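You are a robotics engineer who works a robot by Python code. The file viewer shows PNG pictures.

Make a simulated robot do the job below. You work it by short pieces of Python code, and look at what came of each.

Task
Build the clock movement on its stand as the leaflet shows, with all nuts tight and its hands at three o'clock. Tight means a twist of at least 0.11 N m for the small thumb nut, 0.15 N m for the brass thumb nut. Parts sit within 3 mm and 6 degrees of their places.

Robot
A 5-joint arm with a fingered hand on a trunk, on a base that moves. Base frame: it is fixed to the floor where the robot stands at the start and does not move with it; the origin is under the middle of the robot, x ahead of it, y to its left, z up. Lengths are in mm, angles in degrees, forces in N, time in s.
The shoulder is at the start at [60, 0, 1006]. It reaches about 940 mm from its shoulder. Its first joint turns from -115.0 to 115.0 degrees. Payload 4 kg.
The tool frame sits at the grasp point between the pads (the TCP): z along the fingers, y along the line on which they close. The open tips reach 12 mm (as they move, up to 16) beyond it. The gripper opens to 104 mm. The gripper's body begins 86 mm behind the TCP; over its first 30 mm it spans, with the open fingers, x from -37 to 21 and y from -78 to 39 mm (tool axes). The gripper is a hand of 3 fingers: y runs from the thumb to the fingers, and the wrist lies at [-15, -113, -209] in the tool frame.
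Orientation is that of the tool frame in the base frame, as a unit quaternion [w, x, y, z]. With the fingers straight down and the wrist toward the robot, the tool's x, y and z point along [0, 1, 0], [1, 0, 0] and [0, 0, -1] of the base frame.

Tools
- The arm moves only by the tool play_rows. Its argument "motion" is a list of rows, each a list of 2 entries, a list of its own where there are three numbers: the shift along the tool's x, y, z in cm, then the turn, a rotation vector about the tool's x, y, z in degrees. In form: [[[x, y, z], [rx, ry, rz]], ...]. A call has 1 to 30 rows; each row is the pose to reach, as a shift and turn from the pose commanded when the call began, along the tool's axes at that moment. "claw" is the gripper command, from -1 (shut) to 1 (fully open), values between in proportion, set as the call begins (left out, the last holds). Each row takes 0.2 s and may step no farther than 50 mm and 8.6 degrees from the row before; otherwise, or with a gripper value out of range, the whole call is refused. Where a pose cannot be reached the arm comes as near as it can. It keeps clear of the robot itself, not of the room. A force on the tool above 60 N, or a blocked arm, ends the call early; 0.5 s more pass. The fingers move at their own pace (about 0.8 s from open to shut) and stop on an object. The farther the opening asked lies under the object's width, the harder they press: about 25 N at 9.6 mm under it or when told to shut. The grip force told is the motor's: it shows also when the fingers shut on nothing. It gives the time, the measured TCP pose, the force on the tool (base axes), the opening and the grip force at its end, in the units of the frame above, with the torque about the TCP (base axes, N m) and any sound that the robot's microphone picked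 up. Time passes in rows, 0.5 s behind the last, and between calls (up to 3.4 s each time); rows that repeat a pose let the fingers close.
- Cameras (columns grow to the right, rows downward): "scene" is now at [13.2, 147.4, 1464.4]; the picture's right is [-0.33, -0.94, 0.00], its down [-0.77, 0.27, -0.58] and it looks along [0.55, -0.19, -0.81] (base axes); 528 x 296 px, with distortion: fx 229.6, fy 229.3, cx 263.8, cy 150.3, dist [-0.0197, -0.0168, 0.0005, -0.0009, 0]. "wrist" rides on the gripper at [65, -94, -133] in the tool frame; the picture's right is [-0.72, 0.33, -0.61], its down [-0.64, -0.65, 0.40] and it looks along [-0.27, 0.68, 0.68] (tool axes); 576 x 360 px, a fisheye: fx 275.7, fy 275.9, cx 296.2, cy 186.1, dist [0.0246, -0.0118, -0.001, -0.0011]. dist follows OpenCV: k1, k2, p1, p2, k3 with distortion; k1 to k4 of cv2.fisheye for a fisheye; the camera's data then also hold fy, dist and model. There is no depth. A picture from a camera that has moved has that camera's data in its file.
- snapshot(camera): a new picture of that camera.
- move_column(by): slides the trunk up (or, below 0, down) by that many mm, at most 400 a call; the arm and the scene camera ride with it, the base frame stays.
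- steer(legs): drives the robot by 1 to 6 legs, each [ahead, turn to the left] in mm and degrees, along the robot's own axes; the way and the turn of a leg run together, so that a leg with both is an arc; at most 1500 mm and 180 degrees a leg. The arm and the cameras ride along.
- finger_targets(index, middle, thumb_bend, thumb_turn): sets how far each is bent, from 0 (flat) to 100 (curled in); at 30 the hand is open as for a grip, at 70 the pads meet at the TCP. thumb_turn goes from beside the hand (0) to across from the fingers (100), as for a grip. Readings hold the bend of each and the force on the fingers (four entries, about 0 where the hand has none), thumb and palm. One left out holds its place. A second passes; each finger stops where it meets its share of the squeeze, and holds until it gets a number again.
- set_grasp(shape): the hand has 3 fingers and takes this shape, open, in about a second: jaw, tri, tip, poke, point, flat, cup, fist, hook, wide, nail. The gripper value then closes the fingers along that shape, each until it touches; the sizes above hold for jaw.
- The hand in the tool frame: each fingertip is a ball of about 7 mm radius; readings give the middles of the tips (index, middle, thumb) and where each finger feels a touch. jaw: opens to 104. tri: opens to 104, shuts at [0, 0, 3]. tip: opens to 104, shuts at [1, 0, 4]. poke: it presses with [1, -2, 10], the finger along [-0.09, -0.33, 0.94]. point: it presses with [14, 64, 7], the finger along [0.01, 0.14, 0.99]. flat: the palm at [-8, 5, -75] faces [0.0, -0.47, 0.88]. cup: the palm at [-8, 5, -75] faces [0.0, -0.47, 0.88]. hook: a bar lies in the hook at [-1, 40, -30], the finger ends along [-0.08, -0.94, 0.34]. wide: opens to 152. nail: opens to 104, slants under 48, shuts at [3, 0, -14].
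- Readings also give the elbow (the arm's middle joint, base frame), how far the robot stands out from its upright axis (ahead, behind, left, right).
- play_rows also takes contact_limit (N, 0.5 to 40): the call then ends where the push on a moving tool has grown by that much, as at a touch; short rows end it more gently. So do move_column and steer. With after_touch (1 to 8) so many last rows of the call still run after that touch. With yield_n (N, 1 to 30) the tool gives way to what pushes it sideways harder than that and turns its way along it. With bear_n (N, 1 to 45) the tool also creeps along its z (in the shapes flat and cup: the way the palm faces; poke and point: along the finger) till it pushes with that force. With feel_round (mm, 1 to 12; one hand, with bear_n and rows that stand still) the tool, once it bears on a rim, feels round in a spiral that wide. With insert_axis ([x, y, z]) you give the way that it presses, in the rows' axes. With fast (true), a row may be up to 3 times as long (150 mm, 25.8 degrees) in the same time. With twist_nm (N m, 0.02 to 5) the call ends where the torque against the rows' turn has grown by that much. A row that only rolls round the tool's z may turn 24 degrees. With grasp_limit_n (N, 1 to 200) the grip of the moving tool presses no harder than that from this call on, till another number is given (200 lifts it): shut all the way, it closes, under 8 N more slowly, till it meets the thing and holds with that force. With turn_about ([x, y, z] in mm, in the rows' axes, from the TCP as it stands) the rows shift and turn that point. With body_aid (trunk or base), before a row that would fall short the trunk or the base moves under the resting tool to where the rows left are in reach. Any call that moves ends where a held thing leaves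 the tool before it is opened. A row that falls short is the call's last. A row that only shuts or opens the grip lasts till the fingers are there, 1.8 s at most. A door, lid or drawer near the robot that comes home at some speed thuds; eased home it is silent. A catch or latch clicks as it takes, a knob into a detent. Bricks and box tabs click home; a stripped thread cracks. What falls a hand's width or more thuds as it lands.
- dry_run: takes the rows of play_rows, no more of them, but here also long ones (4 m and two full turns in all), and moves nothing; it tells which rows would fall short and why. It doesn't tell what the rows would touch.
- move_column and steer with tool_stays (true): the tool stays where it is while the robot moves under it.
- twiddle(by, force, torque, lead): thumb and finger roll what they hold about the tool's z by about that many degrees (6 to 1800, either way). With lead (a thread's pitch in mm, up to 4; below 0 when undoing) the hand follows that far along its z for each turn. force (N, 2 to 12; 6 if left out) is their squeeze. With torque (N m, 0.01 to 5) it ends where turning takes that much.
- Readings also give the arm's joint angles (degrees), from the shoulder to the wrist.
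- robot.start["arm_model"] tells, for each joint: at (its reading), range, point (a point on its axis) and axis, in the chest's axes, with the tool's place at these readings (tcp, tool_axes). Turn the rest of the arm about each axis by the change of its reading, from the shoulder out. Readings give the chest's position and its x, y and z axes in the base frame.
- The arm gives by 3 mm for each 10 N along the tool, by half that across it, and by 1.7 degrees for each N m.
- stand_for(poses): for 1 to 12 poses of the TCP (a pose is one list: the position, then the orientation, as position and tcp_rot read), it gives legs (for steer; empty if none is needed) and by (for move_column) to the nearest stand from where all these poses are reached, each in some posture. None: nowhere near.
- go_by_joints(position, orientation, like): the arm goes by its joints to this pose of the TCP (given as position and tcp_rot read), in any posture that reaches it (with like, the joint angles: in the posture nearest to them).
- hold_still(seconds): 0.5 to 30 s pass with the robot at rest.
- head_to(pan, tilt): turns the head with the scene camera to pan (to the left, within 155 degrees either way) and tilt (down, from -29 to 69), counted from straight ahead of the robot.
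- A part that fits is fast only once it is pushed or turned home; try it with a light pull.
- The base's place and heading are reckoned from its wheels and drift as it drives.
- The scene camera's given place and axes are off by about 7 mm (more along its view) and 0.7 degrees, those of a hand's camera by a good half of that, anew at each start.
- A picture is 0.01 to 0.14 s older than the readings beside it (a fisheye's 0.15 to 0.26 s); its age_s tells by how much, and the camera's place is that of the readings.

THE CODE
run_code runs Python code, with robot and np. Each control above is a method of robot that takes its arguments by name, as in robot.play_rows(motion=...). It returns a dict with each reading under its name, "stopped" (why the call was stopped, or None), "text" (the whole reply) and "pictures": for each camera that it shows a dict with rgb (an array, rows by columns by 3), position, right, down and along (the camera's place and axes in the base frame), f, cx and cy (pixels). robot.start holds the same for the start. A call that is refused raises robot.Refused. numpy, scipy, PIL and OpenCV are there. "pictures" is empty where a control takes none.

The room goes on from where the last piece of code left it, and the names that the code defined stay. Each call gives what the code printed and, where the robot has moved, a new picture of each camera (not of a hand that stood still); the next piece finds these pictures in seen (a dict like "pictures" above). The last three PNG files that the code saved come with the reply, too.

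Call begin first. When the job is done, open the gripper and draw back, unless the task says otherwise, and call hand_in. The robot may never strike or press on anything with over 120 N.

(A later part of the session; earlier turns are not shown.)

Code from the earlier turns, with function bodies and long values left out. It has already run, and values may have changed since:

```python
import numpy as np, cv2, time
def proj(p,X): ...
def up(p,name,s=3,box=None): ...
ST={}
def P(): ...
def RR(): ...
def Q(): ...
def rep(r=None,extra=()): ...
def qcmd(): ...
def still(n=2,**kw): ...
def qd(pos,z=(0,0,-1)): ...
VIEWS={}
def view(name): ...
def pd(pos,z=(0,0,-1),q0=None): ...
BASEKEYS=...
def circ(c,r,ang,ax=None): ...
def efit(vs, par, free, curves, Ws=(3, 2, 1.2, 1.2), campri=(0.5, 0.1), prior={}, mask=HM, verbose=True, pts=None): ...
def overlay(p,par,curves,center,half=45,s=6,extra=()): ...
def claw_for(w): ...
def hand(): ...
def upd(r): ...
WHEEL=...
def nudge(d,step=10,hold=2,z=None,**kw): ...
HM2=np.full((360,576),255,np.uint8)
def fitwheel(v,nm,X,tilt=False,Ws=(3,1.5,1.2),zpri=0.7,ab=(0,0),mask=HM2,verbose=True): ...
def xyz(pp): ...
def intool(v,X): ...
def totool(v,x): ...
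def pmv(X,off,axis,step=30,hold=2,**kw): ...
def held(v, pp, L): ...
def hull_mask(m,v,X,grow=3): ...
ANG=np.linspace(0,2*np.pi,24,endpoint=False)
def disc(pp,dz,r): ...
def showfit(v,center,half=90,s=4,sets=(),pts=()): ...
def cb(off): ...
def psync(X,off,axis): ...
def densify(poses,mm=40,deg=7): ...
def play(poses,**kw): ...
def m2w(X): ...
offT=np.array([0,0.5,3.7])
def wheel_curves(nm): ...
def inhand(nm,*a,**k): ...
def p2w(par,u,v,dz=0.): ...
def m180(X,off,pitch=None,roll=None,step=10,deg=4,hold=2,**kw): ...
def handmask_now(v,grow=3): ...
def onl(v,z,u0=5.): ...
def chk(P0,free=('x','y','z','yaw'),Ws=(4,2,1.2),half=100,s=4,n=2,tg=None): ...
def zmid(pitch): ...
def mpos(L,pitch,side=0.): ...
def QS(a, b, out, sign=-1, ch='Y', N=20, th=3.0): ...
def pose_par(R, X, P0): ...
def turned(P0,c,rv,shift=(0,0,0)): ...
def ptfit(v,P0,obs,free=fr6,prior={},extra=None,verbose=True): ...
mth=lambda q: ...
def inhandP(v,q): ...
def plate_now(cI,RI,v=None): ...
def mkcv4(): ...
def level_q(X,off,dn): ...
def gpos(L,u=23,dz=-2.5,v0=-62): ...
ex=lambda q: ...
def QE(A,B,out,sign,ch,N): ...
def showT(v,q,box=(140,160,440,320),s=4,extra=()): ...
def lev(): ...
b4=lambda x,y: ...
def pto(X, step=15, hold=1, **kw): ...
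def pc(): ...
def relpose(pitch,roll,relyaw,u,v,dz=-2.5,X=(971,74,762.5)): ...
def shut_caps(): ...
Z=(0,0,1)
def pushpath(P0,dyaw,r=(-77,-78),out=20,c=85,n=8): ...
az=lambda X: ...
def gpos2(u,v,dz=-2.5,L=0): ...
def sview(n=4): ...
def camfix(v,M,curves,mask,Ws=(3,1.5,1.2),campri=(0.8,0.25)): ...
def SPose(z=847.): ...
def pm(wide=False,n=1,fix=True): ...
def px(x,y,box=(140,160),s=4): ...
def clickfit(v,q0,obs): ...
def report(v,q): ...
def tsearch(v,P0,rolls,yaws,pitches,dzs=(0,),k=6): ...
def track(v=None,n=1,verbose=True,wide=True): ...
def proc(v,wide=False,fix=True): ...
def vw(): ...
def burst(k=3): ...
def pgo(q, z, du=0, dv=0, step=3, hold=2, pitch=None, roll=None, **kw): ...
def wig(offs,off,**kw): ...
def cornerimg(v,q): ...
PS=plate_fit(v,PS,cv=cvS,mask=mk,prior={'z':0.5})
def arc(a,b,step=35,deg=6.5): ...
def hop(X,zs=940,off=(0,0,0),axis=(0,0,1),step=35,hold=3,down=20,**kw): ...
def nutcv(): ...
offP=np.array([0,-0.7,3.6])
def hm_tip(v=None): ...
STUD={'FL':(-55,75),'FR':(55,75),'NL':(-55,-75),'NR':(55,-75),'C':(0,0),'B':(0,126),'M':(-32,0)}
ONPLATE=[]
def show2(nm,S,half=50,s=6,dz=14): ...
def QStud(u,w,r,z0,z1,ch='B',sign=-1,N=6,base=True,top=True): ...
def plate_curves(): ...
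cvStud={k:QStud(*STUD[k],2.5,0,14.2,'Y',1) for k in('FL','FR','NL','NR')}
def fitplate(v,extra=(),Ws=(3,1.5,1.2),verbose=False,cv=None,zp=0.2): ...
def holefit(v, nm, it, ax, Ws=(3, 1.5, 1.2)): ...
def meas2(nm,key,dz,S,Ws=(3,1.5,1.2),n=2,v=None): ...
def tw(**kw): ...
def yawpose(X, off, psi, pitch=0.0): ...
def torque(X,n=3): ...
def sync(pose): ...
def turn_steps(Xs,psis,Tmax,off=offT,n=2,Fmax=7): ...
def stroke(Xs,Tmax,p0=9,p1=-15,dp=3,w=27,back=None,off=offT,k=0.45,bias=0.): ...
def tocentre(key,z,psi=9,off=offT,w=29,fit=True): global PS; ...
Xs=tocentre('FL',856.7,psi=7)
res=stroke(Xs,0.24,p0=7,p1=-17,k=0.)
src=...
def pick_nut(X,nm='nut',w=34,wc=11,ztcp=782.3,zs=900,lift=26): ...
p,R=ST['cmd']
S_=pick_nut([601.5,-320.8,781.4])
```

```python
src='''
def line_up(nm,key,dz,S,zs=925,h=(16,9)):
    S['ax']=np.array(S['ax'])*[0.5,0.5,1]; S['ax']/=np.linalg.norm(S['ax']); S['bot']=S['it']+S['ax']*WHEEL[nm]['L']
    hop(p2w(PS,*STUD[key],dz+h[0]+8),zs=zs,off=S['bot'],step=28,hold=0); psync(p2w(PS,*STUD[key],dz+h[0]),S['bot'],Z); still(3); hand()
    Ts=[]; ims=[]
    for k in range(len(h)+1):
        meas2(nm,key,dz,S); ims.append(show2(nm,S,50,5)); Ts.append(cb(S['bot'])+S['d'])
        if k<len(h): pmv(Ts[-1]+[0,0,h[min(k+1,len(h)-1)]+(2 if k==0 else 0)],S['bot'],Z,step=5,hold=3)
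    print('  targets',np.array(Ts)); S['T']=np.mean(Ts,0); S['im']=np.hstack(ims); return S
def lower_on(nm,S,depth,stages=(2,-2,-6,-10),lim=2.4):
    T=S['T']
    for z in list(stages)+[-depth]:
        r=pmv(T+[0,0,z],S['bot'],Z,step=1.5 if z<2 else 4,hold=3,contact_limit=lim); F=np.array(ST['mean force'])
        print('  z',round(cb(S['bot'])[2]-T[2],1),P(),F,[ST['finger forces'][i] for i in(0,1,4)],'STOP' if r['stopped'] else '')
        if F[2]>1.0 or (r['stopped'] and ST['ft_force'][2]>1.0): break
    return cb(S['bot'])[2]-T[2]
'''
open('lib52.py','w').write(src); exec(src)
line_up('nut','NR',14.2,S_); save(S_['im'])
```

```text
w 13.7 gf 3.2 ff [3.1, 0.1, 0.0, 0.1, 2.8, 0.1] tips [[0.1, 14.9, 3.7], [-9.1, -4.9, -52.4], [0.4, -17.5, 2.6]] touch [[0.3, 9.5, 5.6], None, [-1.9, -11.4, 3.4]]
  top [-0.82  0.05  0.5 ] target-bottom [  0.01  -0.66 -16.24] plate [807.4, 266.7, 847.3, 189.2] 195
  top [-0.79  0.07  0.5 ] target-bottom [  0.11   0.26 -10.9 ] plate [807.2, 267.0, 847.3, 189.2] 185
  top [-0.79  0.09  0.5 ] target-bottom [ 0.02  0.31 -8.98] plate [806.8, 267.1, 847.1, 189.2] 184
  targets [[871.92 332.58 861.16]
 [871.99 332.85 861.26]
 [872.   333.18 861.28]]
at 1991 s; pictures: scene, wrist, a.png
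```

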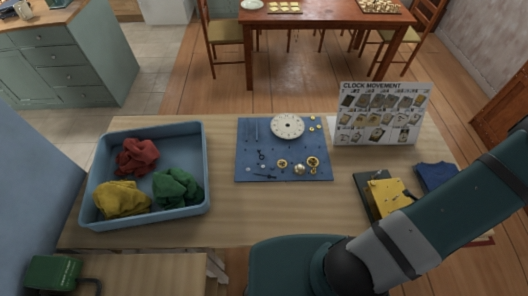

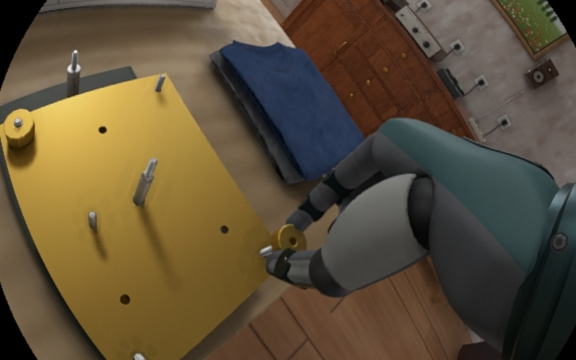

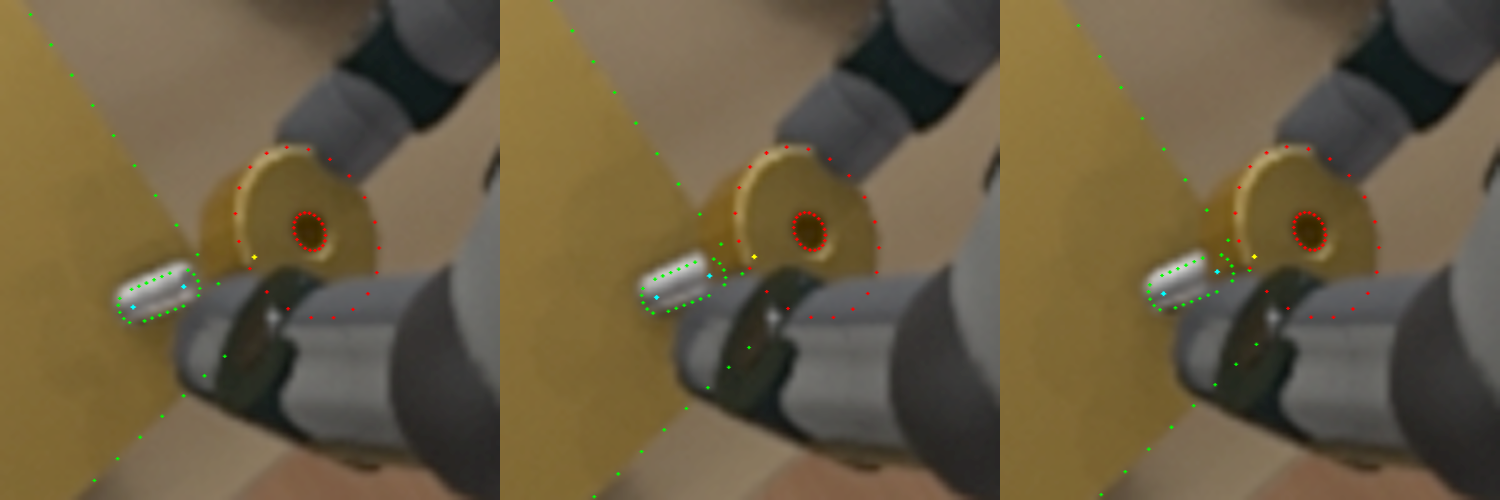

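```python
src='''
def meas2(nm,key,dz,S,Ws=(3,1.5,1.2),n=2,v=None,local=True):
    v=view(n=n) if v is None else v
    pq=holefit(v,nm,S['it'],S['ax'],Ws)
    it=intool(v,xyz(pq)); bot,ax=held(v,pq,WHEEL[nm]['L'])
    Pp=fitplate(v,[disc(pq,a,r) for a,r in WHEEL[nm]['R']]); n0=sum(len(o[2]) for o in v['O']); P0=Pp; nl=0
    if local and key in cvStud:
        try:
            m=HM2.copy(); hull_mask(m,v,disc(pq,*WHEEL[nm]['R'][-1]),0); cv2.fillPoly(m,[np.array([(264,266),(266,258),(273,251),(292,248),(330,248),(330,300),(264,285)])],0)
            Pp,_,_,O=efit([v],Pp,['x','y'],cvStud[key],Ws=(2.5,1.5,1.2),campri=None,mask=m,prior={'x':.8,'y':.8},verbose=False); nl=sum(len(o[2]) for o in O)
        except ValueError: pass
    d=p2w(Pp,*STUD[key],dz)-totool(v,bot); S.update(v=v,pq=pq,it=it,bot=bot,ax=ax,P=Pp,d=d,key=key)
    print('  top',it,'target-bottom',d,'plate',[round(P0[k],1) for k in('x','y','z','yaw')],n0,'local',(xyz(Pp)-xyz(P0))[:2],nl)
    return S
'''
open('lib53.py','w').write(src); exec(src)
pmv(S_['T']+[0,0,15],S_['bot'],Z,hold=3); meas2('nut','NR',14.2,S_); T1=cb(S_['bot'])+S_['d']; im1=show2('nut',S_)
pmv(T1+[0,0,12],S_['bot'],Z,hold=3); meas2('nut','NR',14.2,S_); T2=cb(S_['bot'])+S_['d']; print(T1,T2)
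save(np.hstack([im1,show2('nut',S_)]))
```

```text
top [-0.77  0.12  0.5 ] target-bottom [ -0.76  -0.25 -15.13] plate [806.8, 267.1, 846.9, 189.2] 186 local [-0.93 -0.42] 15
  top [-0.77  0.11  0.5 ] target-bottom [  0.07  -0.1  -12.24] plate [807.4, 266.7, 846.9, 189.2] 184 local [-1.17 -0.13] 11
[871.18 332.63 861.1 ] [871.25 332.53 860.86]
at 1993 s; pictures: scene, wrist, a.png
```

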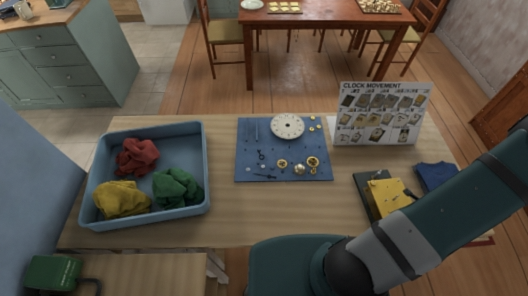

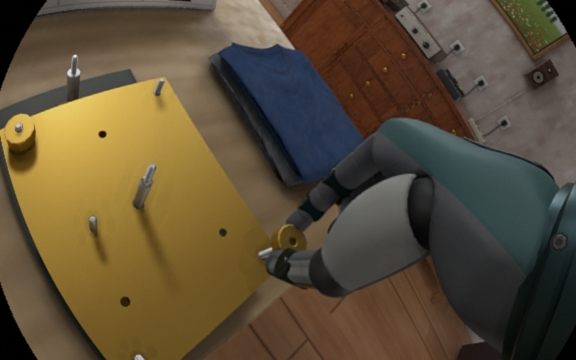

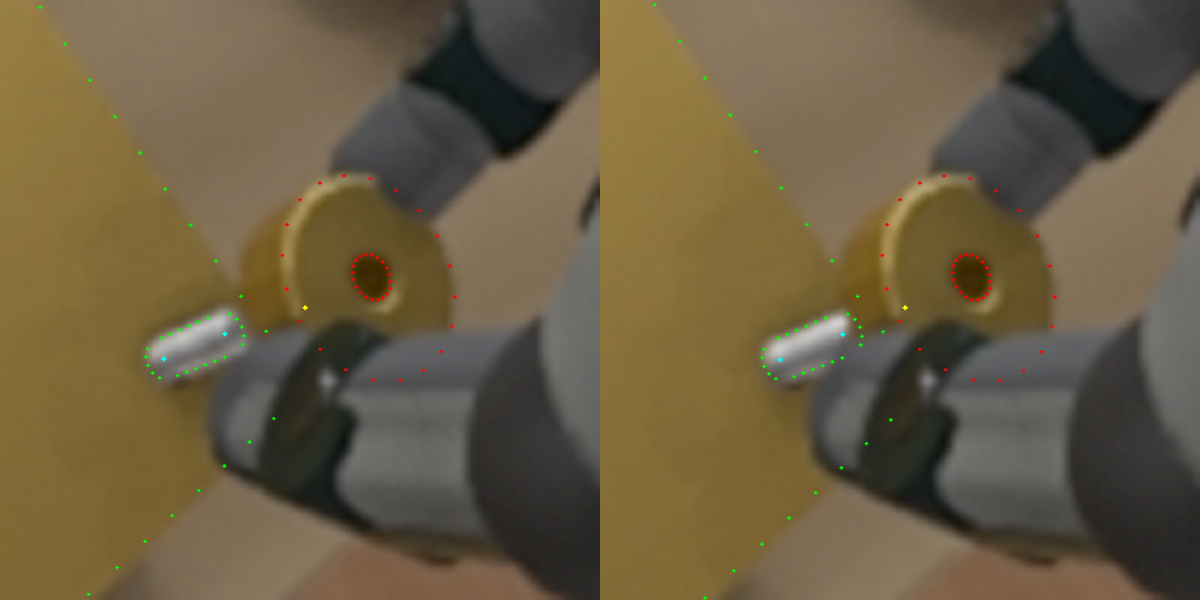

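```python
S_['T']=(T1+T2)/2
dep=lower_on('nut',S_,12.5); hand()
v=view(n=2); save(gain(up(v,None,6,(245,195,345,295)),1.3))
```

```text
z 2.0 [870.3 332.7 875.9] [-0.14  0.34 -0.23] [3.1, 0.0, 2.9] 
  z -2.0 [871.2 332.4 872.7] [ 0.02  0.36 -0.08] [3.6, 0.1, 2.4] 
  z -6.0 [871.2 332.9 868.5] [ 0.12  0.47 -0.39] [3.3, 0.1, 2.7] 
  z -10.0 [871.1 331.8 863.3] [-0.02  0.16 -0.42] [3.1, 0.0, 2.7] 
  z -12.5 [870.2 331.7 862.2] [-0.2   0.87 -0.09] [3.4, 0.0, 2.2] 
  w 13.3 gf 3.4 ff [3.4, 0.0, 0.0, 0.0, 2.2, 0.1] tips [[-0.2, 14.9, 5.1], [-9.1, -4.9, -52.4], [-0.3, -16.3, 2.7]] touch [[0.4, 11.4, 5.0], None, [-1.1, -9.6, 2.7]]
at 1999 s; pictures: scene, wrist, a.png
```

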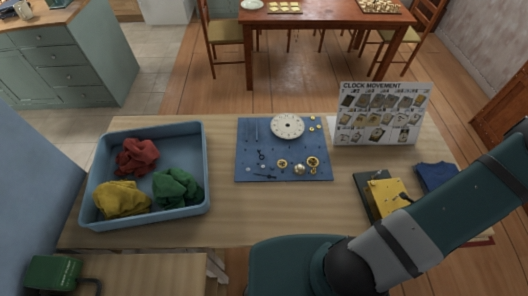

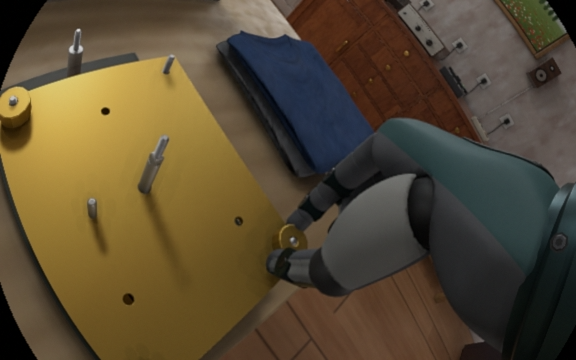

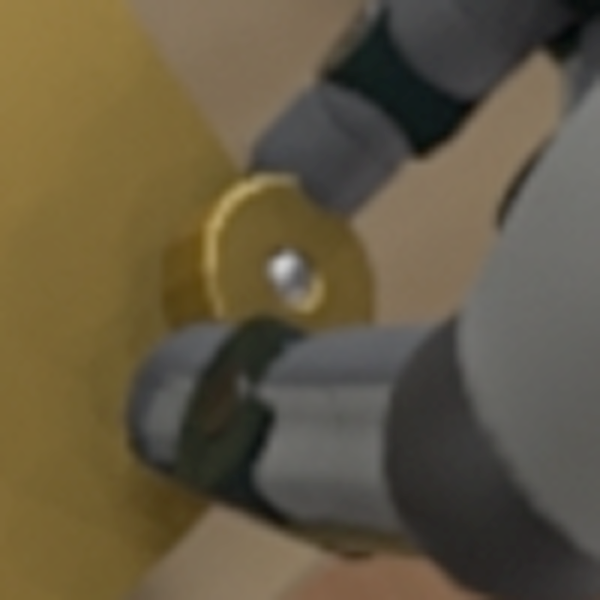

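```python
nudge([0,0,-1.2],hold=3); print(P(),ST['mean force']); hand()
still(3,claw=claw_for(28),grasp_limit_n=200)
r=tw(by=1180,force=7,torque=0.045,lead=0.1); hand()
v=view(n=2); save(gain(up(v,None,6,(245,195,345,295)),1.3))
```

```text
[871.7 332.7 860.7] [-0.28, 0.25, 1.64]
  w 13.3 gf 2.7 ff [3.4, 0.0, 0.1, 0.1, 2.8, 0.1] tips [[-0.2, 14.9, 5.1], [-9.1, -4.9, -52.4], [-0.3, -16.3, 2.7]] touch [[0.0, 9.9, 5.4], None, [-1.6, -9.7, 2.8]]
{'stopped': 'the twist at the wrist rose to the torque asked for', 'clock': 2047.7, 'position': [869.7, 333.0, 860.1], 'mean force': [-1.02, 0.52, -0.05], 'moment': [0.0, 0.0, 0.03], 'fingers rolled': 980.0, 'strokes': 22}
  w 22.3 gf 0.1 ff [0.0, 0.0, 0.1, 0.1, 0.0, 0.1] tips [[0.0, 18.9, 3.7], [-7.9, -1.4, -52.2], [1.2, -20.0, 3.9]] touch None
at 2048 s; pictures: scene, wrist, a.png
```

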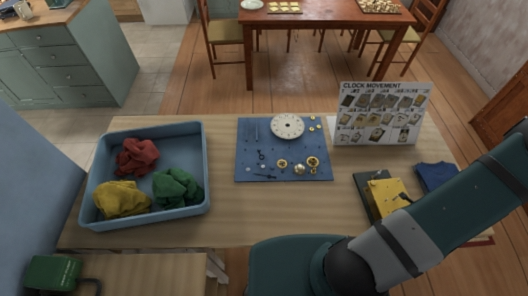

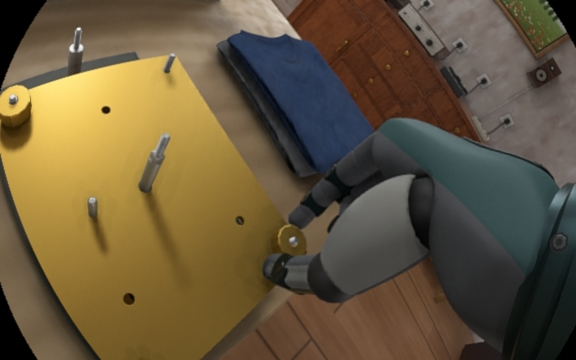

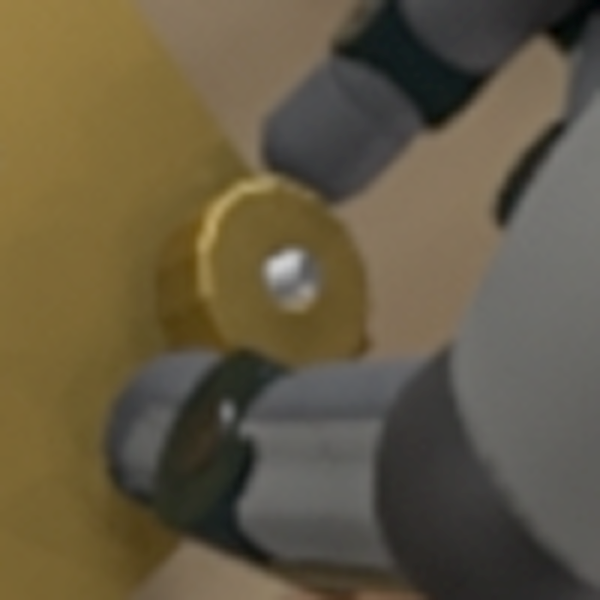

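```python
src='''
def stroke(Xs,Tmax,p0=7,p1=-14,dp=2.5,w=27,back=None,off=offT,k=0.35,fx=1.5):
    Xs=np.array(Xs,float); X=Xs.copy(); hist=[0.]
    def servo(F):
        ex=ST['cmd'][1][:,0].copy(); ex[2]=0; s=np.clip((X-Xs)@ex+np.clip(k*(F@ex-fx),-1,1),-2.5,2.5); X[:]=Xs+ex*s; return F@ex
    if back is not None:
        still(3,claw=claw_for(w)); ps=densify([yawpose(Xs+[0,0,1.0],off,p) for p in np.linspace(back,p0,5)]+[yawpose(Xs,off,p0)]*2); r=play(ps,contact_limit=4)
        if r['stopped']: rep(); return None
    still(5,claw=-1,grasp_limit_n=200,contact_limit=8)
    for i in range(5):
        T,F=torque(Xs,1)
        if np.linalg.norm(F)>9: still(2,claw=claw_for(w+1)); print('let go',F); return None
        if ST['grip_force']>22:
            f=servo(F); play([yawpose(X,off,p0)]*2,contact_limit=8)
            if abs(f-fx)<2: break
    print('grip',ST['grip_force'],T.round(2),F.round(1),ST['fingertips'],(X-Xs).round(1))
    psi=p0
    while psi-dp>=p1:
        psi-=dp if hist[-1]<0.13 else dp*0.6
        r=play([yawpose(X,off,psi)]*2,contact_limit=6); T,F=torque(Xs,1); t=np.array(ST['fingertips'])
        bad=np.linalg.norm(F)>9 or r['stopped'] or abs(t[2,0])>4 or abs(t[1,1]-t[0,1])>6
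        if T[2]>0.65*Tmax and not bad: T2,F=torque(Xs,2); T=(T+2*T2)/3
        f=servo(F); hist.append(T[2]); t=np.array(ST['fingertips'])
        print('%.1f'%psi,'T',T.round(3),'fx %.1f'%f,'F',F.round(1),'tips',t[:,:2].ravel(),[ST['finger forces'][i] for i in(0,1,4)],'STOP' if r['stopped'] else '')
        if bad or T[2]>Tmax or abs(t[2,0])>4: break
    still(3,claw=claw_for(w)); return max(hist),psi,X
def to_tri(up=22,w=29):
    ST['cmd']=(P(),RR()); p=P(); still(2,claw=claw_for(w+2)); play(densify([pd(p+[0,0,up])],mm=10)); upd(robot.set_grasp(shape='tri')); still(9,claw=claw_for(w))
'''
open('lib54.py','w').write(src); exec(src)
to_tri(); hand()
ONPLATE.append((55,-75,847,860.5,11.5)); cvStud.pop('NR',None); cvS=plate_curves()
PS.update(x=806.3,y=266.8,yaw=189.25)
Xs=tocentre('NR',856.6,psi=7,fit=False); print(Xs)
res=stroke(Xs,0.195); print(res)
```

```text
w 28.4 gf 0.0 ff [0.0, 0.0, 0.0, 0.0, 0.0, 0.0] tips [[9.4, 21.6, 3.8], [-9.3, 21.1, 4.5], [0.1, -22.2, 2.8]] touch None
[871.48 333.14 856.6 ]
grip 17.1 [-0.01  0.03 -0.01] [-0.8 -1.2 -0.1] [[8.8, 13.1, 4.1], [-9.0, 12.1, 3.3], [1.7, -14.2, 3.2]] [0. 0. 0.]
4.5 T [ 0.02 -0.02 -0.02] fx 2.6 F [-1.9 -1.8  0.1] tips [  7.8  12.5  -8.2  12.5   2.2 -13.5] [12.6, 13.6, 23.6] 
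2.0 T [ 0.07 -0.04  0.02] fx 2.1 F [-1.6 -1.3  0.2] tips [  7.8  12.5  -7.2  13.9   0.8 -14. ] [11.4, 13.9, 22.9] 
-0.5 T [0.1  0.03 0.02] fx 2.5 F [-2.2 -1.2  0. ] tips [  7.8  12.5  -7.2  13.9   0.8 -14. ] [10.9, 14.4, 22.5] 
-3.0 T [0.03 0.01 0.1 ] fx 2.6 F [-2.  -1.7  0.1] tips [  7.3  13.7  -9.8  11.7  -1.1 -14.7] [11.2, 10.3, 22.0] 
-5.5 T [0.02 0.01 0.11] fx -0.5 F [ 0.8 -0.5 -0.3] tips [  9.6  12.2 -10.8  11.9  -1.6 -13.8] [9.8, 11.7, 21.6] 
-8.0 T [0.04 0.   0.1 ] fx 2.0 F [-1.7 -1.2 -0.3] tips [  9.6  12.2 -10.8  11.9  -1.4 -14.7] [11.7, 10.2, 21.3] 
-10.5 T [ 0.03 -0.04  0.1 ] fx 2.4 F [-2.4 -0.5  0.1] tips [  9.6  12.2 -10.8  11.9  -1.4 -14.7] [12.0, 10.9, 21.4] 
-13.0 T [ 0.02 -0.06  0.09] fx 2.5 F [-2.7 -0.  -0.7] tips [  9.6  12.2 -10.8  11.9  -1.4 -14.7] [12.6, 11.1, 21.5] 
(np.float64(0.11123358104643236), -13.0, array([870.14, 332.7 , 856.6 ]))
at 2074 s; pictures: scene, wrist
```

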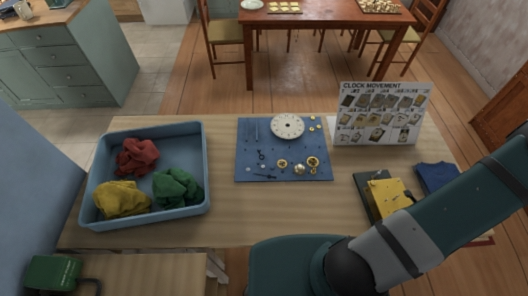

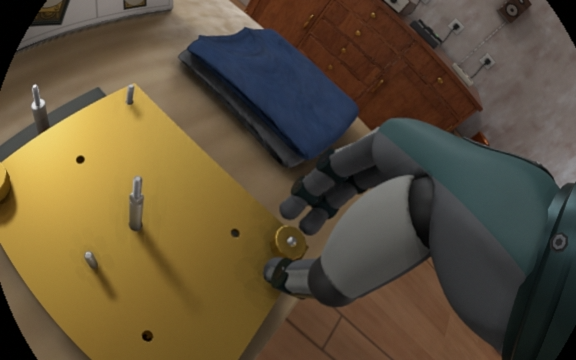

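```python
Xs=np.array([870.8,332.9,856.6])
for i in range(2):
    res=stroke(Xs,0.195,back=res[1],dp=3); print(res)
    if res is None or res[0]>0.19: break
```

```text
extra: {'stopped in row 5': "the force on the tool changed by as much as was asked; the commanded pose now lies on the row's line, as far a"}
grip 25.5 [-0.07 -0.01 -0.05] [-1.2 -0.9  3.4] [[8.8, 9.7, 3.6], [-10.7, 11.8, 2.8], [1.4, -7.8, 0.7]] [-0. -0.  0.]
4.0 T [0.   0.01 0.03] fx 2.5 F [-2.5 -0.9  5. ] tips [  9.    9.6 -10.7  11.8   1.4  -7.8] [11.0, 9.6, 23.9] 
1.0 T [0.04 0.01 0.01] fx 2.6 F [-2.3 -1.2  5. ] tips [  7.4   8.1 -10.7  11.8   0.2  -8.6] [11.0, 9.2, 21.7] 
-2.0 T [ 0.02  0.03 -0.01] fx 2.4 F [-2.4 -0.5  4.8] tips [  7.4   8.1 -10.7  11.8  -1.   -7.7] [10.1, 9.8, 20.7] 
-5.0 T [ 0.1  -0.02  0.03] fx 1.2 F [-1.9  1.   4.2] tips [  8.4   6.9 -10.7  11.8  -1.8  -6.9] [9.9, 10.9, 19.0] 
-8.0 T [0.03 0.   0.03] fx 2.5 F [-3.1  0.9  4.8] tips [  8.4   6.9 -10.   13.1  -1.8  -6.9] [10.3, 10.8, 18.0] 
(np.float64(0.02944600000000018), -8, array([869.61, 332.39, 856.6 ]))
grip 24.8 [ 0.   -0.02 -0.05] [ 0.4 -2.4  0.1] [[9.8, 11.8, 3.2], [-9.4, 13.7, 4.0], [2.2, -13.0, 3.7]] [0.1 0.1 0. ]
4.0 T [ 0.03 -0.07 -0.02] fx 1.8 F [ 0.3 -3.6  0.6] tips [  9.9  10.9  -8.   13.7   1.4 -12.9] [11.2, 16.6, 24.7] 
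1.0 T [ 0.06 -0.08 -0.03] fx 4.5 F [-2.2 -4.9  0.3] tips [  9.9  10.9  -8.   13.7   1.4 -12.9] [12.0, 16.0, 24.4] 
-2.0 T [ 0.04 -0.07 -0.01] fx 2.3 F [-1.2 -2.6  1. ] tips [  9.9  10.9  -8.2  14.7   0.2 -13. ] [11.4, 17.7, 23.1] 
-5.0 T [ 0.09 -0.07 -0.  ] fx 1.7 F [-0.3 -3.3  3.7] tips [  9.9  10.9  -8.2  14.7  -0.8 -13.6] [13.2, 18.3, 23.1] 
  extra: {'stopped in row 2': "the force on the tool changed by as much as was asked; the commanded pose now lies on the row's line, as far a"}
-8.0 T [-0.05  0.06 -0.  ] fx 2.8 F [-2.2 -1.9  2.1] tips [ 8.9  6.6 -9.8 13.8 -2.5 -7.5] [6.4, 10.5, 32.4] STOP
(0.0, -8, array([869.19, 332.1 , 856.6 ]))
at 2100 s; pictures: scene, wrist
```

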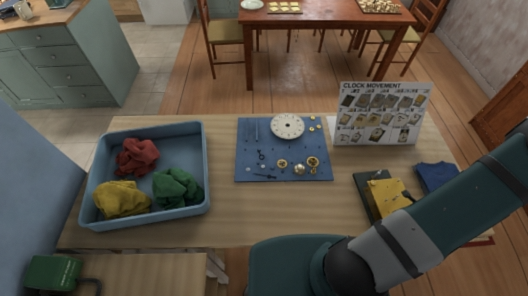

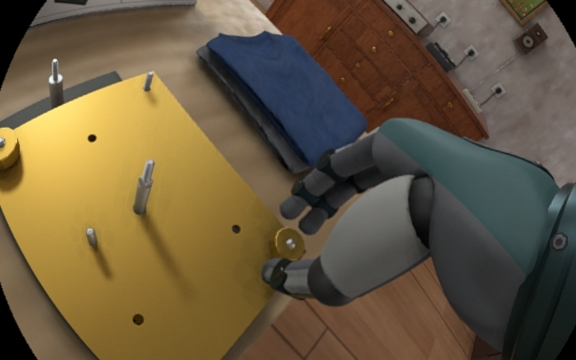

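```python
src='''
_yawpose=yawpose
YP=[1.3]
def yawpose(X,off,psi,pitch=None): return _yawpose(X,off,psi,YP[0] if pitch is None else pitch)
def feel_down(Xs,psi,off=offT,thr=0.3,n=8,dz=0.7):
    Xs=np.array(Xs,float)
    for i in range(n):
        f=[ST['finger forces'][j] for j in(0,1,4)]
        if max(f)>thr: break
        Xs[2]-=dz; play([yawpose(Xs,off,psi)]*2)
    print('  felt at cmd z %.1f'%Xs[2],'tcp',P(),[ST['finger forces'][j] for j in(0,1,4)],ST.get('touch')); return Xs
'''
open('lib55.py','w').write(src); exec(src)
Xs=tocentre('NR',856.0,psi=6,fit=True); hand()
Xs=feel_down(Xs,6)
v=view(n=2); save(gain(up(v,None,6,(245,195,345,295)),1.3))
res=stroke(Xs,0.195,p0=6,dp=3); print(res)
```

```text
x=807.40±0.05 y=266.53±0.05 z=846.57±0.08 yaw=189.13±0.04 | n 193 med 0.32
  w 29.0 gf 0.0 ff [0.0, 0.0, 0.0, 0.1, 0.1, 0.0] tips [[9.3, 21.5, 4.4], [-8.9, 22.2, 4.4], [-0.5, -22.0, 2.7]] touch None
  felt at cmd z 855.3 tcp [872.  331.3 858.5] [0.0, 0.1, 0.8] [None, None, [3.1, -26.2, 11.8]]
grip 20.3 [ 0.02  0.04 -0.03] [-0.8  0.   0.3] [[9.7, 12.7, 4.3], [-8.3, 13.2, 3.1], [0.5, -13.7, 1.7]] [0. 0. 0.]
3.0 T [0.   0.02 0.08] fx 2.5 F [-2.4 -1.   0.3] tips [  9.7  12.7  -9.7  13.3  -0.6 -14.5] [10.9, 11.4, 16.1] 
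0.0 T [0.01 0.02 0.  ] fx 4.0 F [-3.1 -2.6  0.9] tips [  8.9  12.8  -9.7  12.1  -0.1 -12.8] [14.9, 13.9, 21.5] 
-3.0 T [ 0.04 -0.02  0.08] fx 3.7 F [-3.6 -1.1 -0.1] tips [  8.9  12.8  -9.7  12.1  -2.1 -13.9] [14.8, 14.6, 21.2] 
-6.0 T [ 0.05 -0.01 -0.  ] fx 1.1 F [-1.5  0.8 -0.2] tips [  8.1  12.6  -8.7  12.6  -2.2 -13.7] [15.2, 15.5, 21.5] 
-9.0 T [ 0.03 -0.04  0.1 ] fx 1.0 F [-1.  -0.3 -0.2] tips [  9.3  11.6  -8.7  12.6  -0.3 -13.5] [14.2, 15.2, 20.3] 
-12.0 T [ 0.04 -0.03  0.09] fx 2.5 F [-2.5 -0.8 -0. ] tips [  9.3  11.6  -8.7  12.6  -0.3 -13.5] [15.5, 15.4, 20.3] 
(np.float64(0.10128631613989432), -12, array([870.84, 332.08, 855.3 ]))
at 2120 s; pictures: scene, wrist, a.png
```

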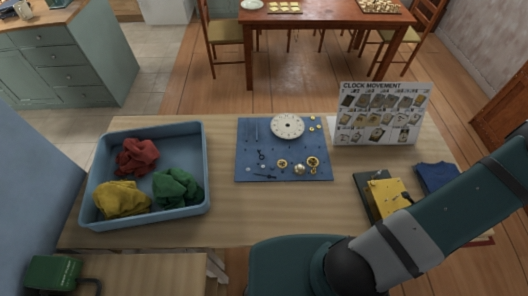

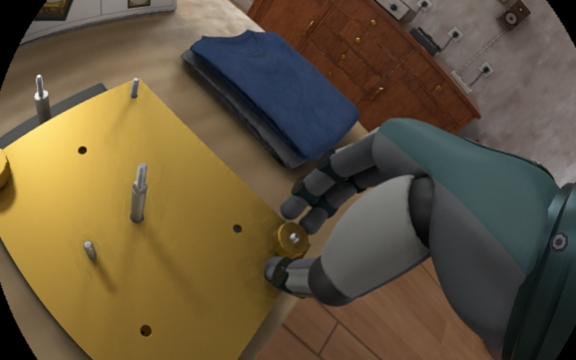

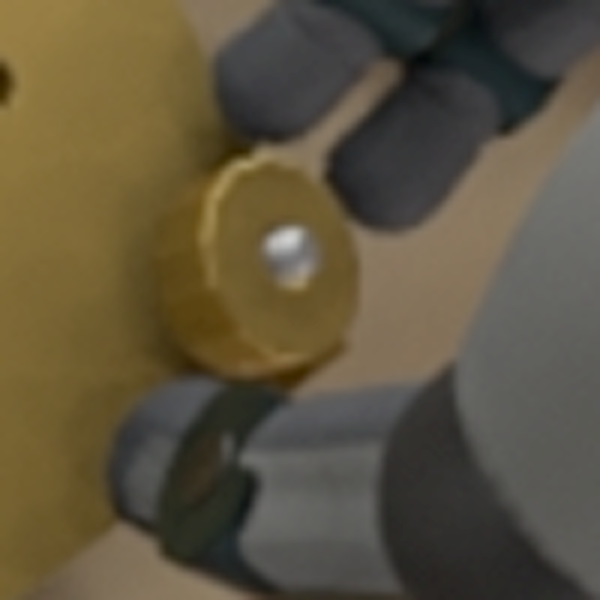

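```python
vA=v
def back_to(Xs,frm,psi,w=29):
    still(2,claw=claw_for(w)); ps=densify([yawpose(Xs+[0,0,1.0],offT,p) for p in np.linspace(frm,psi,5)]+[yawpose(Xs,offT,psi)]*3); return play(ps)
back_to(Xs,-12,6); vB=view(n=5)
def unwrap(v,key,a0=150,a1=300):
    Pp=fitplate(v,[circ(np.r_[p2w(PS,*STUD[key])[:2],z],12,ANG) for z in(848,860)]); c=p2w(Pp,*STUD[key],12)
    an=np.radians(np.arange(a0,a1,0.15)); rows=[(8+ i*0.15,0) for i in range(20)]+[(11,-i*0.12) for i in range(90)]
    X=np.array([c+np.stack([r*np.cos(an),r*np.sin(an),dz+0*an],1) for r,dz in rows]); uv=proj(v,X.reshape(-1,3)).astype(np.float32).reshape(len(rows),-1,2)
    im=cv2.remap(v['rgb'],uv[...,0],uv[...,1],cv2.INTER_CUBIC); return np.clip((im.astype(float)-im.mean((0,1)))*3+128,0,255).astype(np.uint8)
d=vB['position']-Xs; a=np.degrees(np.arctan2(d[1],d[0])); print(a)
save(np.vstack([unwrap(vA,'NR',a-80,a+80),unwrap(vB,'NR',a-80,a+80),cv2.resize(gain(np.hstack([up(w,None,10,(265,212,315,262)) for w in(vA,vB)]),1.3),(1067,533))]))
```

```text
-92.69048590795862
at 2122 s; pictures: scene, wrist, a.png
```

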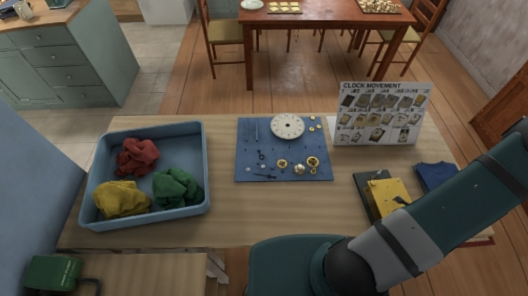

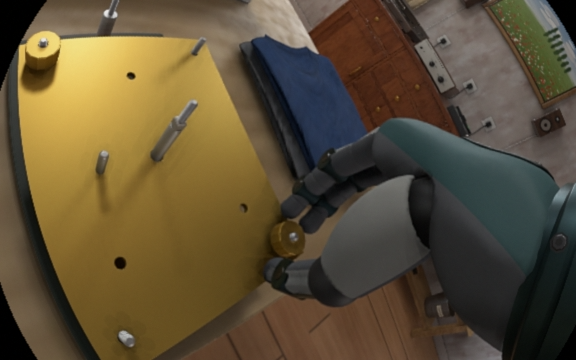

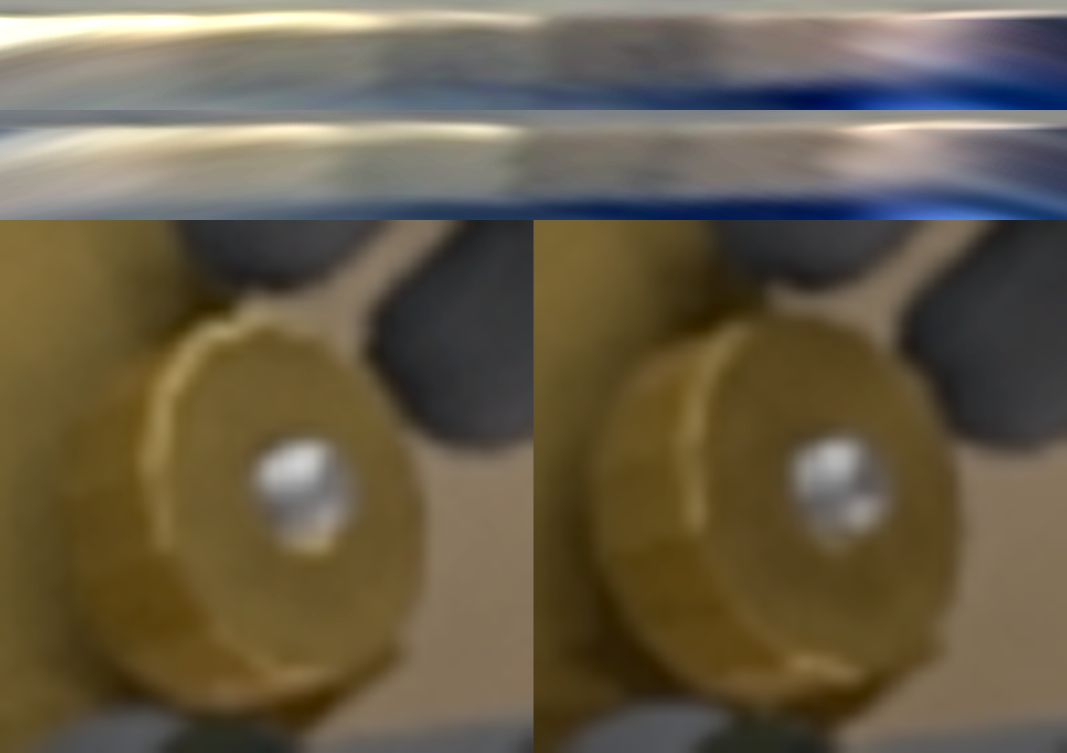

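```python
for w in (vA,vB):
    R=w['tcp'][1]; Rc=w['cmd'][1]; print(w['tcp'][0],R[:,2].round(3),np.degrees(np.arctan2(R[1,1],R[0,1])).round(1),'cmd',Rc[:,2].round(3),np.degrees(np.arctan2(Rc[1,1],Rc[0,1])).round(1),w['position'],w.get('age_s'))
print(Q(),qcmd())
save(np.hstack([vA['rgb'],vB['rgb']]))
```

```text
[872.  331.3 858.5] [ 0.06  0.08 -0.99] 126.8 cmd [ 0.06  0.08 -0.99] 126.9 [866.75 210.5  979.28] 0.211
[872.8 333.  858.2] [ 0.06  0.07 -0.99] 126.8 cmd [ 0.06  0.08 -0.99] 126.9 [867.03 211.64 979.42] 0.217
[ 62.6  45.4 130.4 -34.2  -8.9] [ 62.53  44.42 130.92 -33.99  -8.98]
at 2122 s; pictures: a.png
```

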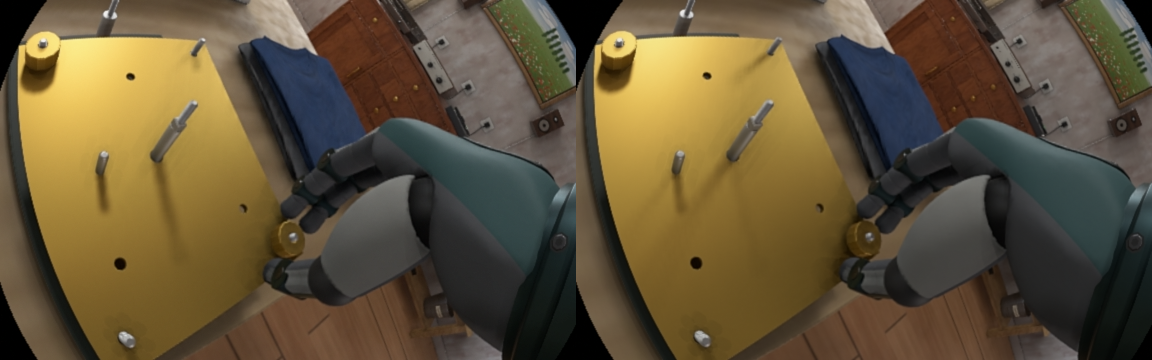

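```python
src='''
def stroke(Xs,Tmax,p0=8,p1=-16,dp=3,w=28,back=None,off=offT,k=0.3,fx=1.0,first=6,verbose=True):
    Xs=np.array(Xs,float); X=Xs.copy(); hist=[0.]; log=[]
    def servo(F):
        ex=ST['cmd'][1][:,0].copy(); ex[2]=0; s=np.clip((X-Xs)@ex+np.clip(k*(F@ex-fx),-1,1),-2.,2.); X[:]=Xs+ex*s; return F@ex
    if back is not None:
        still(3,claw=claw_for(w)); ps=densify([yawpose(Xs+[0,0,1.2],off,p) for p in np.linspace(back,p0,5)]+[yawpose(Xs,off,p0)]*2); r=play(ps,contact_limit=6)
        if r['stopped']: rep(); return None
    still(5,claw=-1,grasp_limit_n=200,contact_limit=8)
    for i in range(8):
        T,F=torque(Xs,1)
        if np.linalg.norm(F)>9 or F[2]>5: still(2,claw=claw_for(w+1)); print('let go',F); return 0,p0,X
        if ST['grip_force']>23: break
    servo(F); print('grip',ST['grip_force'],F.round(1),'tcp z',P()[2],np.array(ST['fingertips']).ravel())
    psi=p0; step=first
    while psi-step>=p1:
        ps=[yawpose(X,off,p) for p in np.linspace(psi,psi-step,int(np.ceil(step/3))+1)[1:]]; psi-=step
        r=play(ps+ps[-1:],contact_limit=6); T,F=torque(Xs,1); t=np.array(ST['fingertips'])
        chk=lambda: np.linalg.norm(F)>9 or F[2]>4.5 or abs(t[2,0])>4.5 or abs(t[1,1]-t[0,1])>6 or t[2,1]>-10.5
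        bad=r['stopped'] or chk()
        if not bad:
            n=3 if T[2]>0.7*Tmax or hist[-1]>0.7*Tmax else 1; T2,F=torque(Xs,n); T=(T+n*T2)/(n+1)
        f=servo(F); hist.append(T[2]); t=np.array(ST['fingertips']); step=dp if T[2]<0.75*Tmax else dp*0.6
        log.append('%.0f:%.3f(%.1f,%.1f)'%(psi,T[2],f,F[2]))
        if bad or chk(): log.append('BAD '+str(t[:,:2].ravel())+str(F.round(1))); break
        if T[2]>Tmax: break
    print('  ',' '.join(log)); still(3,claw=claw_for(w)); return max(hist),psi,X
'''
open('lib56.py','w').write(src); exec(src)
res=(0,6)
for i in range(3):
    res=stroke(Xs,0.19,back=res[1])
    if res is None or res[0]>0.185: break
back_to(Xs,res[1],6); vC=view(n=5)
save(np.vstack([unwrap(w,'NR',a-80,a+80) for w in(vA,vB,vC)]))
```

```text
extra: {'stopped in row 3': 'the held thing left the tool; the commanded pose is now the measured one'}
grip 18.1 [-0.1  1.   0.3] tcp z 859.6 [  9.1  14.    3.8  -8.7  14.4   3.3   0.2 -13.8   1.8]
   2:0.045(4.0,-0.1) -1:0.039(5.4,0.1) -4:-0.005(4.7,0.2) -7:-0.004(6.7,0.1) -10:0.053(6.5,0.1) -13:0.085(8.9,0.1) -16:0.124(7.5,-0.3)
grip 25.4 [1.7 2.1 0.3] tcp z 858.7 [  9.   13.8   4.3  -9.8  13.6   3.2   0.3 -11.8   2.9]
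   2:0.110(2.7,0.1) -1:0.120(1.6,-0.1) -4:0.078(1.4,-1.3) -7:0.123(3.7,-0.9) -10:0.103(1.5,-0.3) -13:0.127(1.4,-0.4) -16:0.153(1.3,-0.3)
grip 25.4 [ 0.4 -0.4 -0.1] tcp z 859.3 [  9.3  14.7   3.8  -9.2  14.3   3.2  -0.1 -12.1   2.2]
   2:0.063(1.1,0.6) -1:0.104(1.0,0.7) -4:0.129(1.4,0.6) -7:0.114(0.2,0.7) -10:0.151(0.7,0.0) -12:0.138(2.7,0.6) -15:0.160(3.0,0.9)
at 2192 s; pictures: scene, wrist, a.png
```

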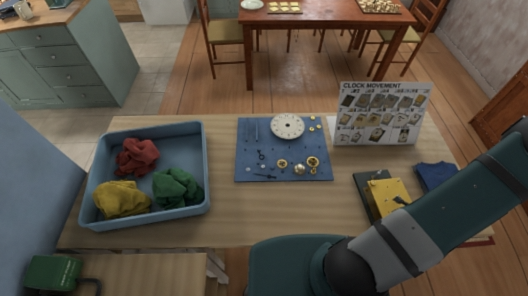

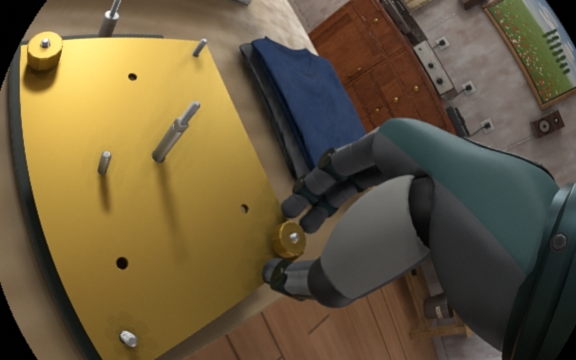

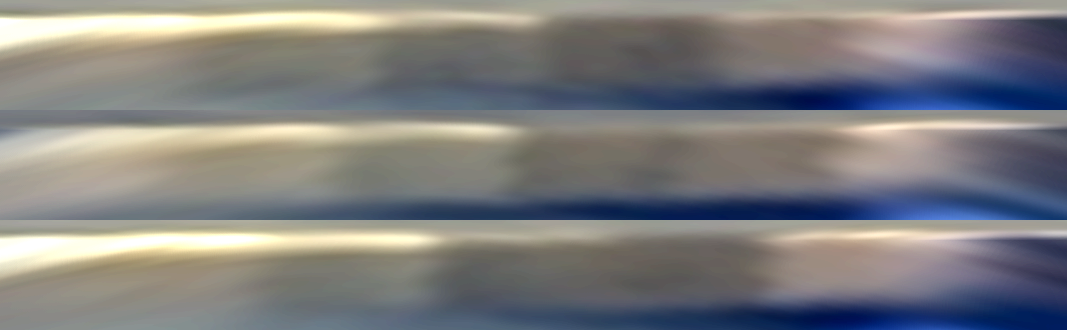

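```python
Xs[2]-=0.6; res=(0,6)
for i in range(3):
    res=stroke(Xs,0.195,back=res[1],p1=-17)
    if res is None or res[0]>0.19: break
back_to(Xs,res[1],6); vD=view(n=5)
save(np.vstack([unwrap(w,'NR',a-80,a+80) for w in(vA,vB,vC,vD)]))
```

```text
grip 24.9 [-0.2  0.7  0.4] tcp z 858.4 [  9.3  14.    4.2  -8.8  13.5   3.8   1.1 -12.5   2.1]
   2:-0.030(4.8,-0.0) -1:0.013(3.6,0.2) -4:0.037(0.2,-0.1) -7:0.106(1.0,-0.0) -10:0.128(0.3,-0.1) -13:0.194(1.5,0.7) -15:0.192(-1.1,0.6) -17:0.174(0.6,0.7)
at 2218 s; pictures: scene, wrist, a.png
```

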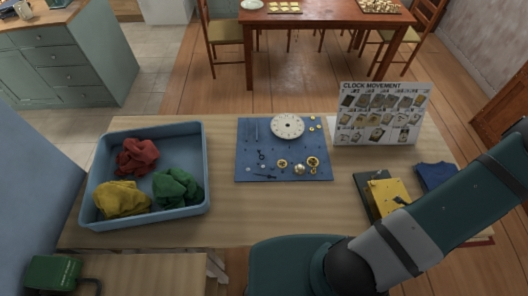

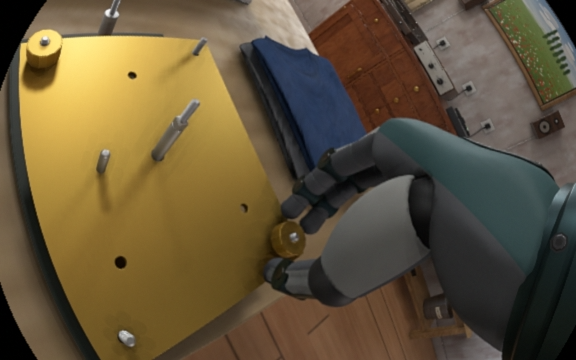

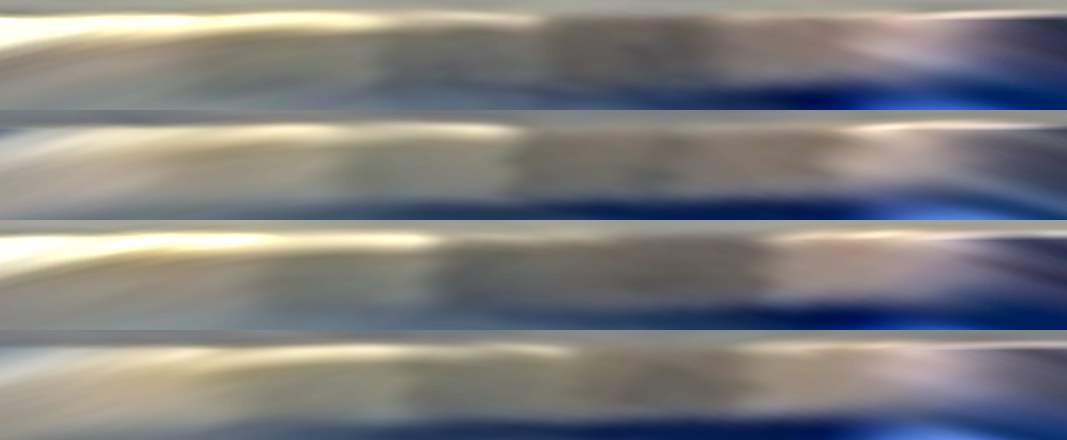

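```python
res=stroke(Xs,0.215,back=6,p1=-17)
back_to(Xs,res[1],6); vE=view(n=5)
save(np.vstack([unwrap(w,'NR',a-80,a+80) for w in(vC,vD,vE)]))
```

```text
grip 24.1 [-1.5 -0.1  1.8] tcp z 858.7 [  9.   13.9   4.  -10.   13.5   3.3   1.5 -11.8   1.5]
   2:0.035(3.7,0.4) -1:0.125(5.1,0.3) -4:0.026(0.7,0.9) -7:0.085(-0.0,0.2) -10:0.126(-0.8,0.4) -13:0.155(-1.2,0.8) -16:0.189(2.0,0.7)
at 2241 s; pictures: scene, wrist, a.png
```

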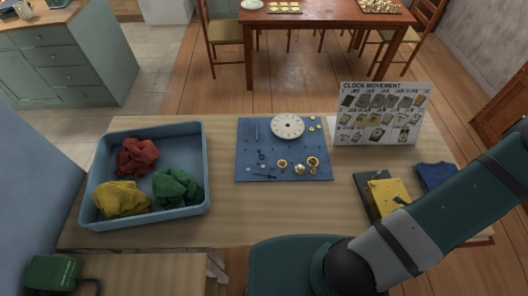

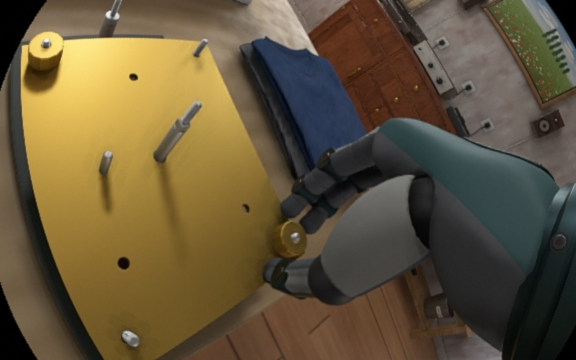

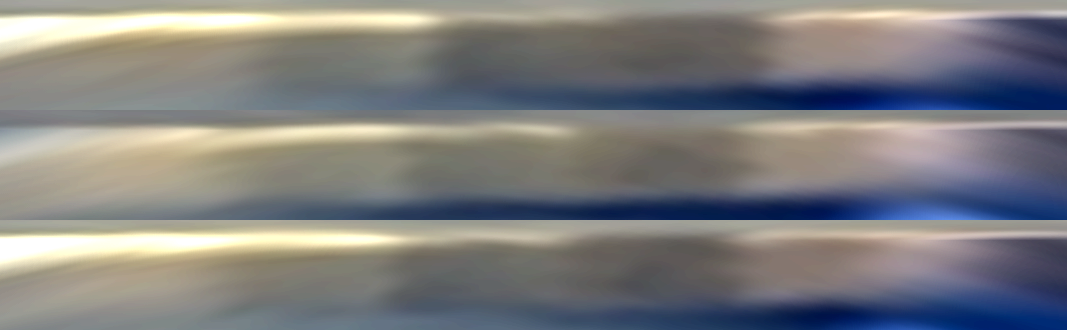

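```python
def clear_up(z=925):
    p,R=ST['cmd']; play(densify([(p+[0,0,22],R),pd(np.r_[p[:2],max(z,p[2]+30)])],mm=15,deg=4))
clear_up(930)
N3=m2w([399.8,3.4,781.4])+[1,-1,0]; N4=m2w([380.9,41.2,781.4])+[1,-1,0]; N5=m2w([321.2,15.5,781.4])+[1,-1,0]; print(N3,N4,N5)
print(qd(N3)[0],qd(N4)[0],qd(N4+[0,0,120])[0])
upd(robot.set_grasp(shape='tip')); still(1,claw=claw_for(34))
hop([480,30,850],zs=930,off=offP); v=view(n=2)
save(showfit(v,N4,90,5,[],[(np.array([N3,N4,N5]),(255,0,0))]))
```

```text
[409.92  -2.06 781.4 ] [391.12  35.79 781.4 ] [331.35  10.24 781.4 ]
[ 7.61 75.17 67.66  0.15  0.01] [10.48 78.61 59.65  4.73  0.01] [10.48 62.45 70.28 10.26  0.01]
at 2251 s; pictures: scene, wrist, a.png
```

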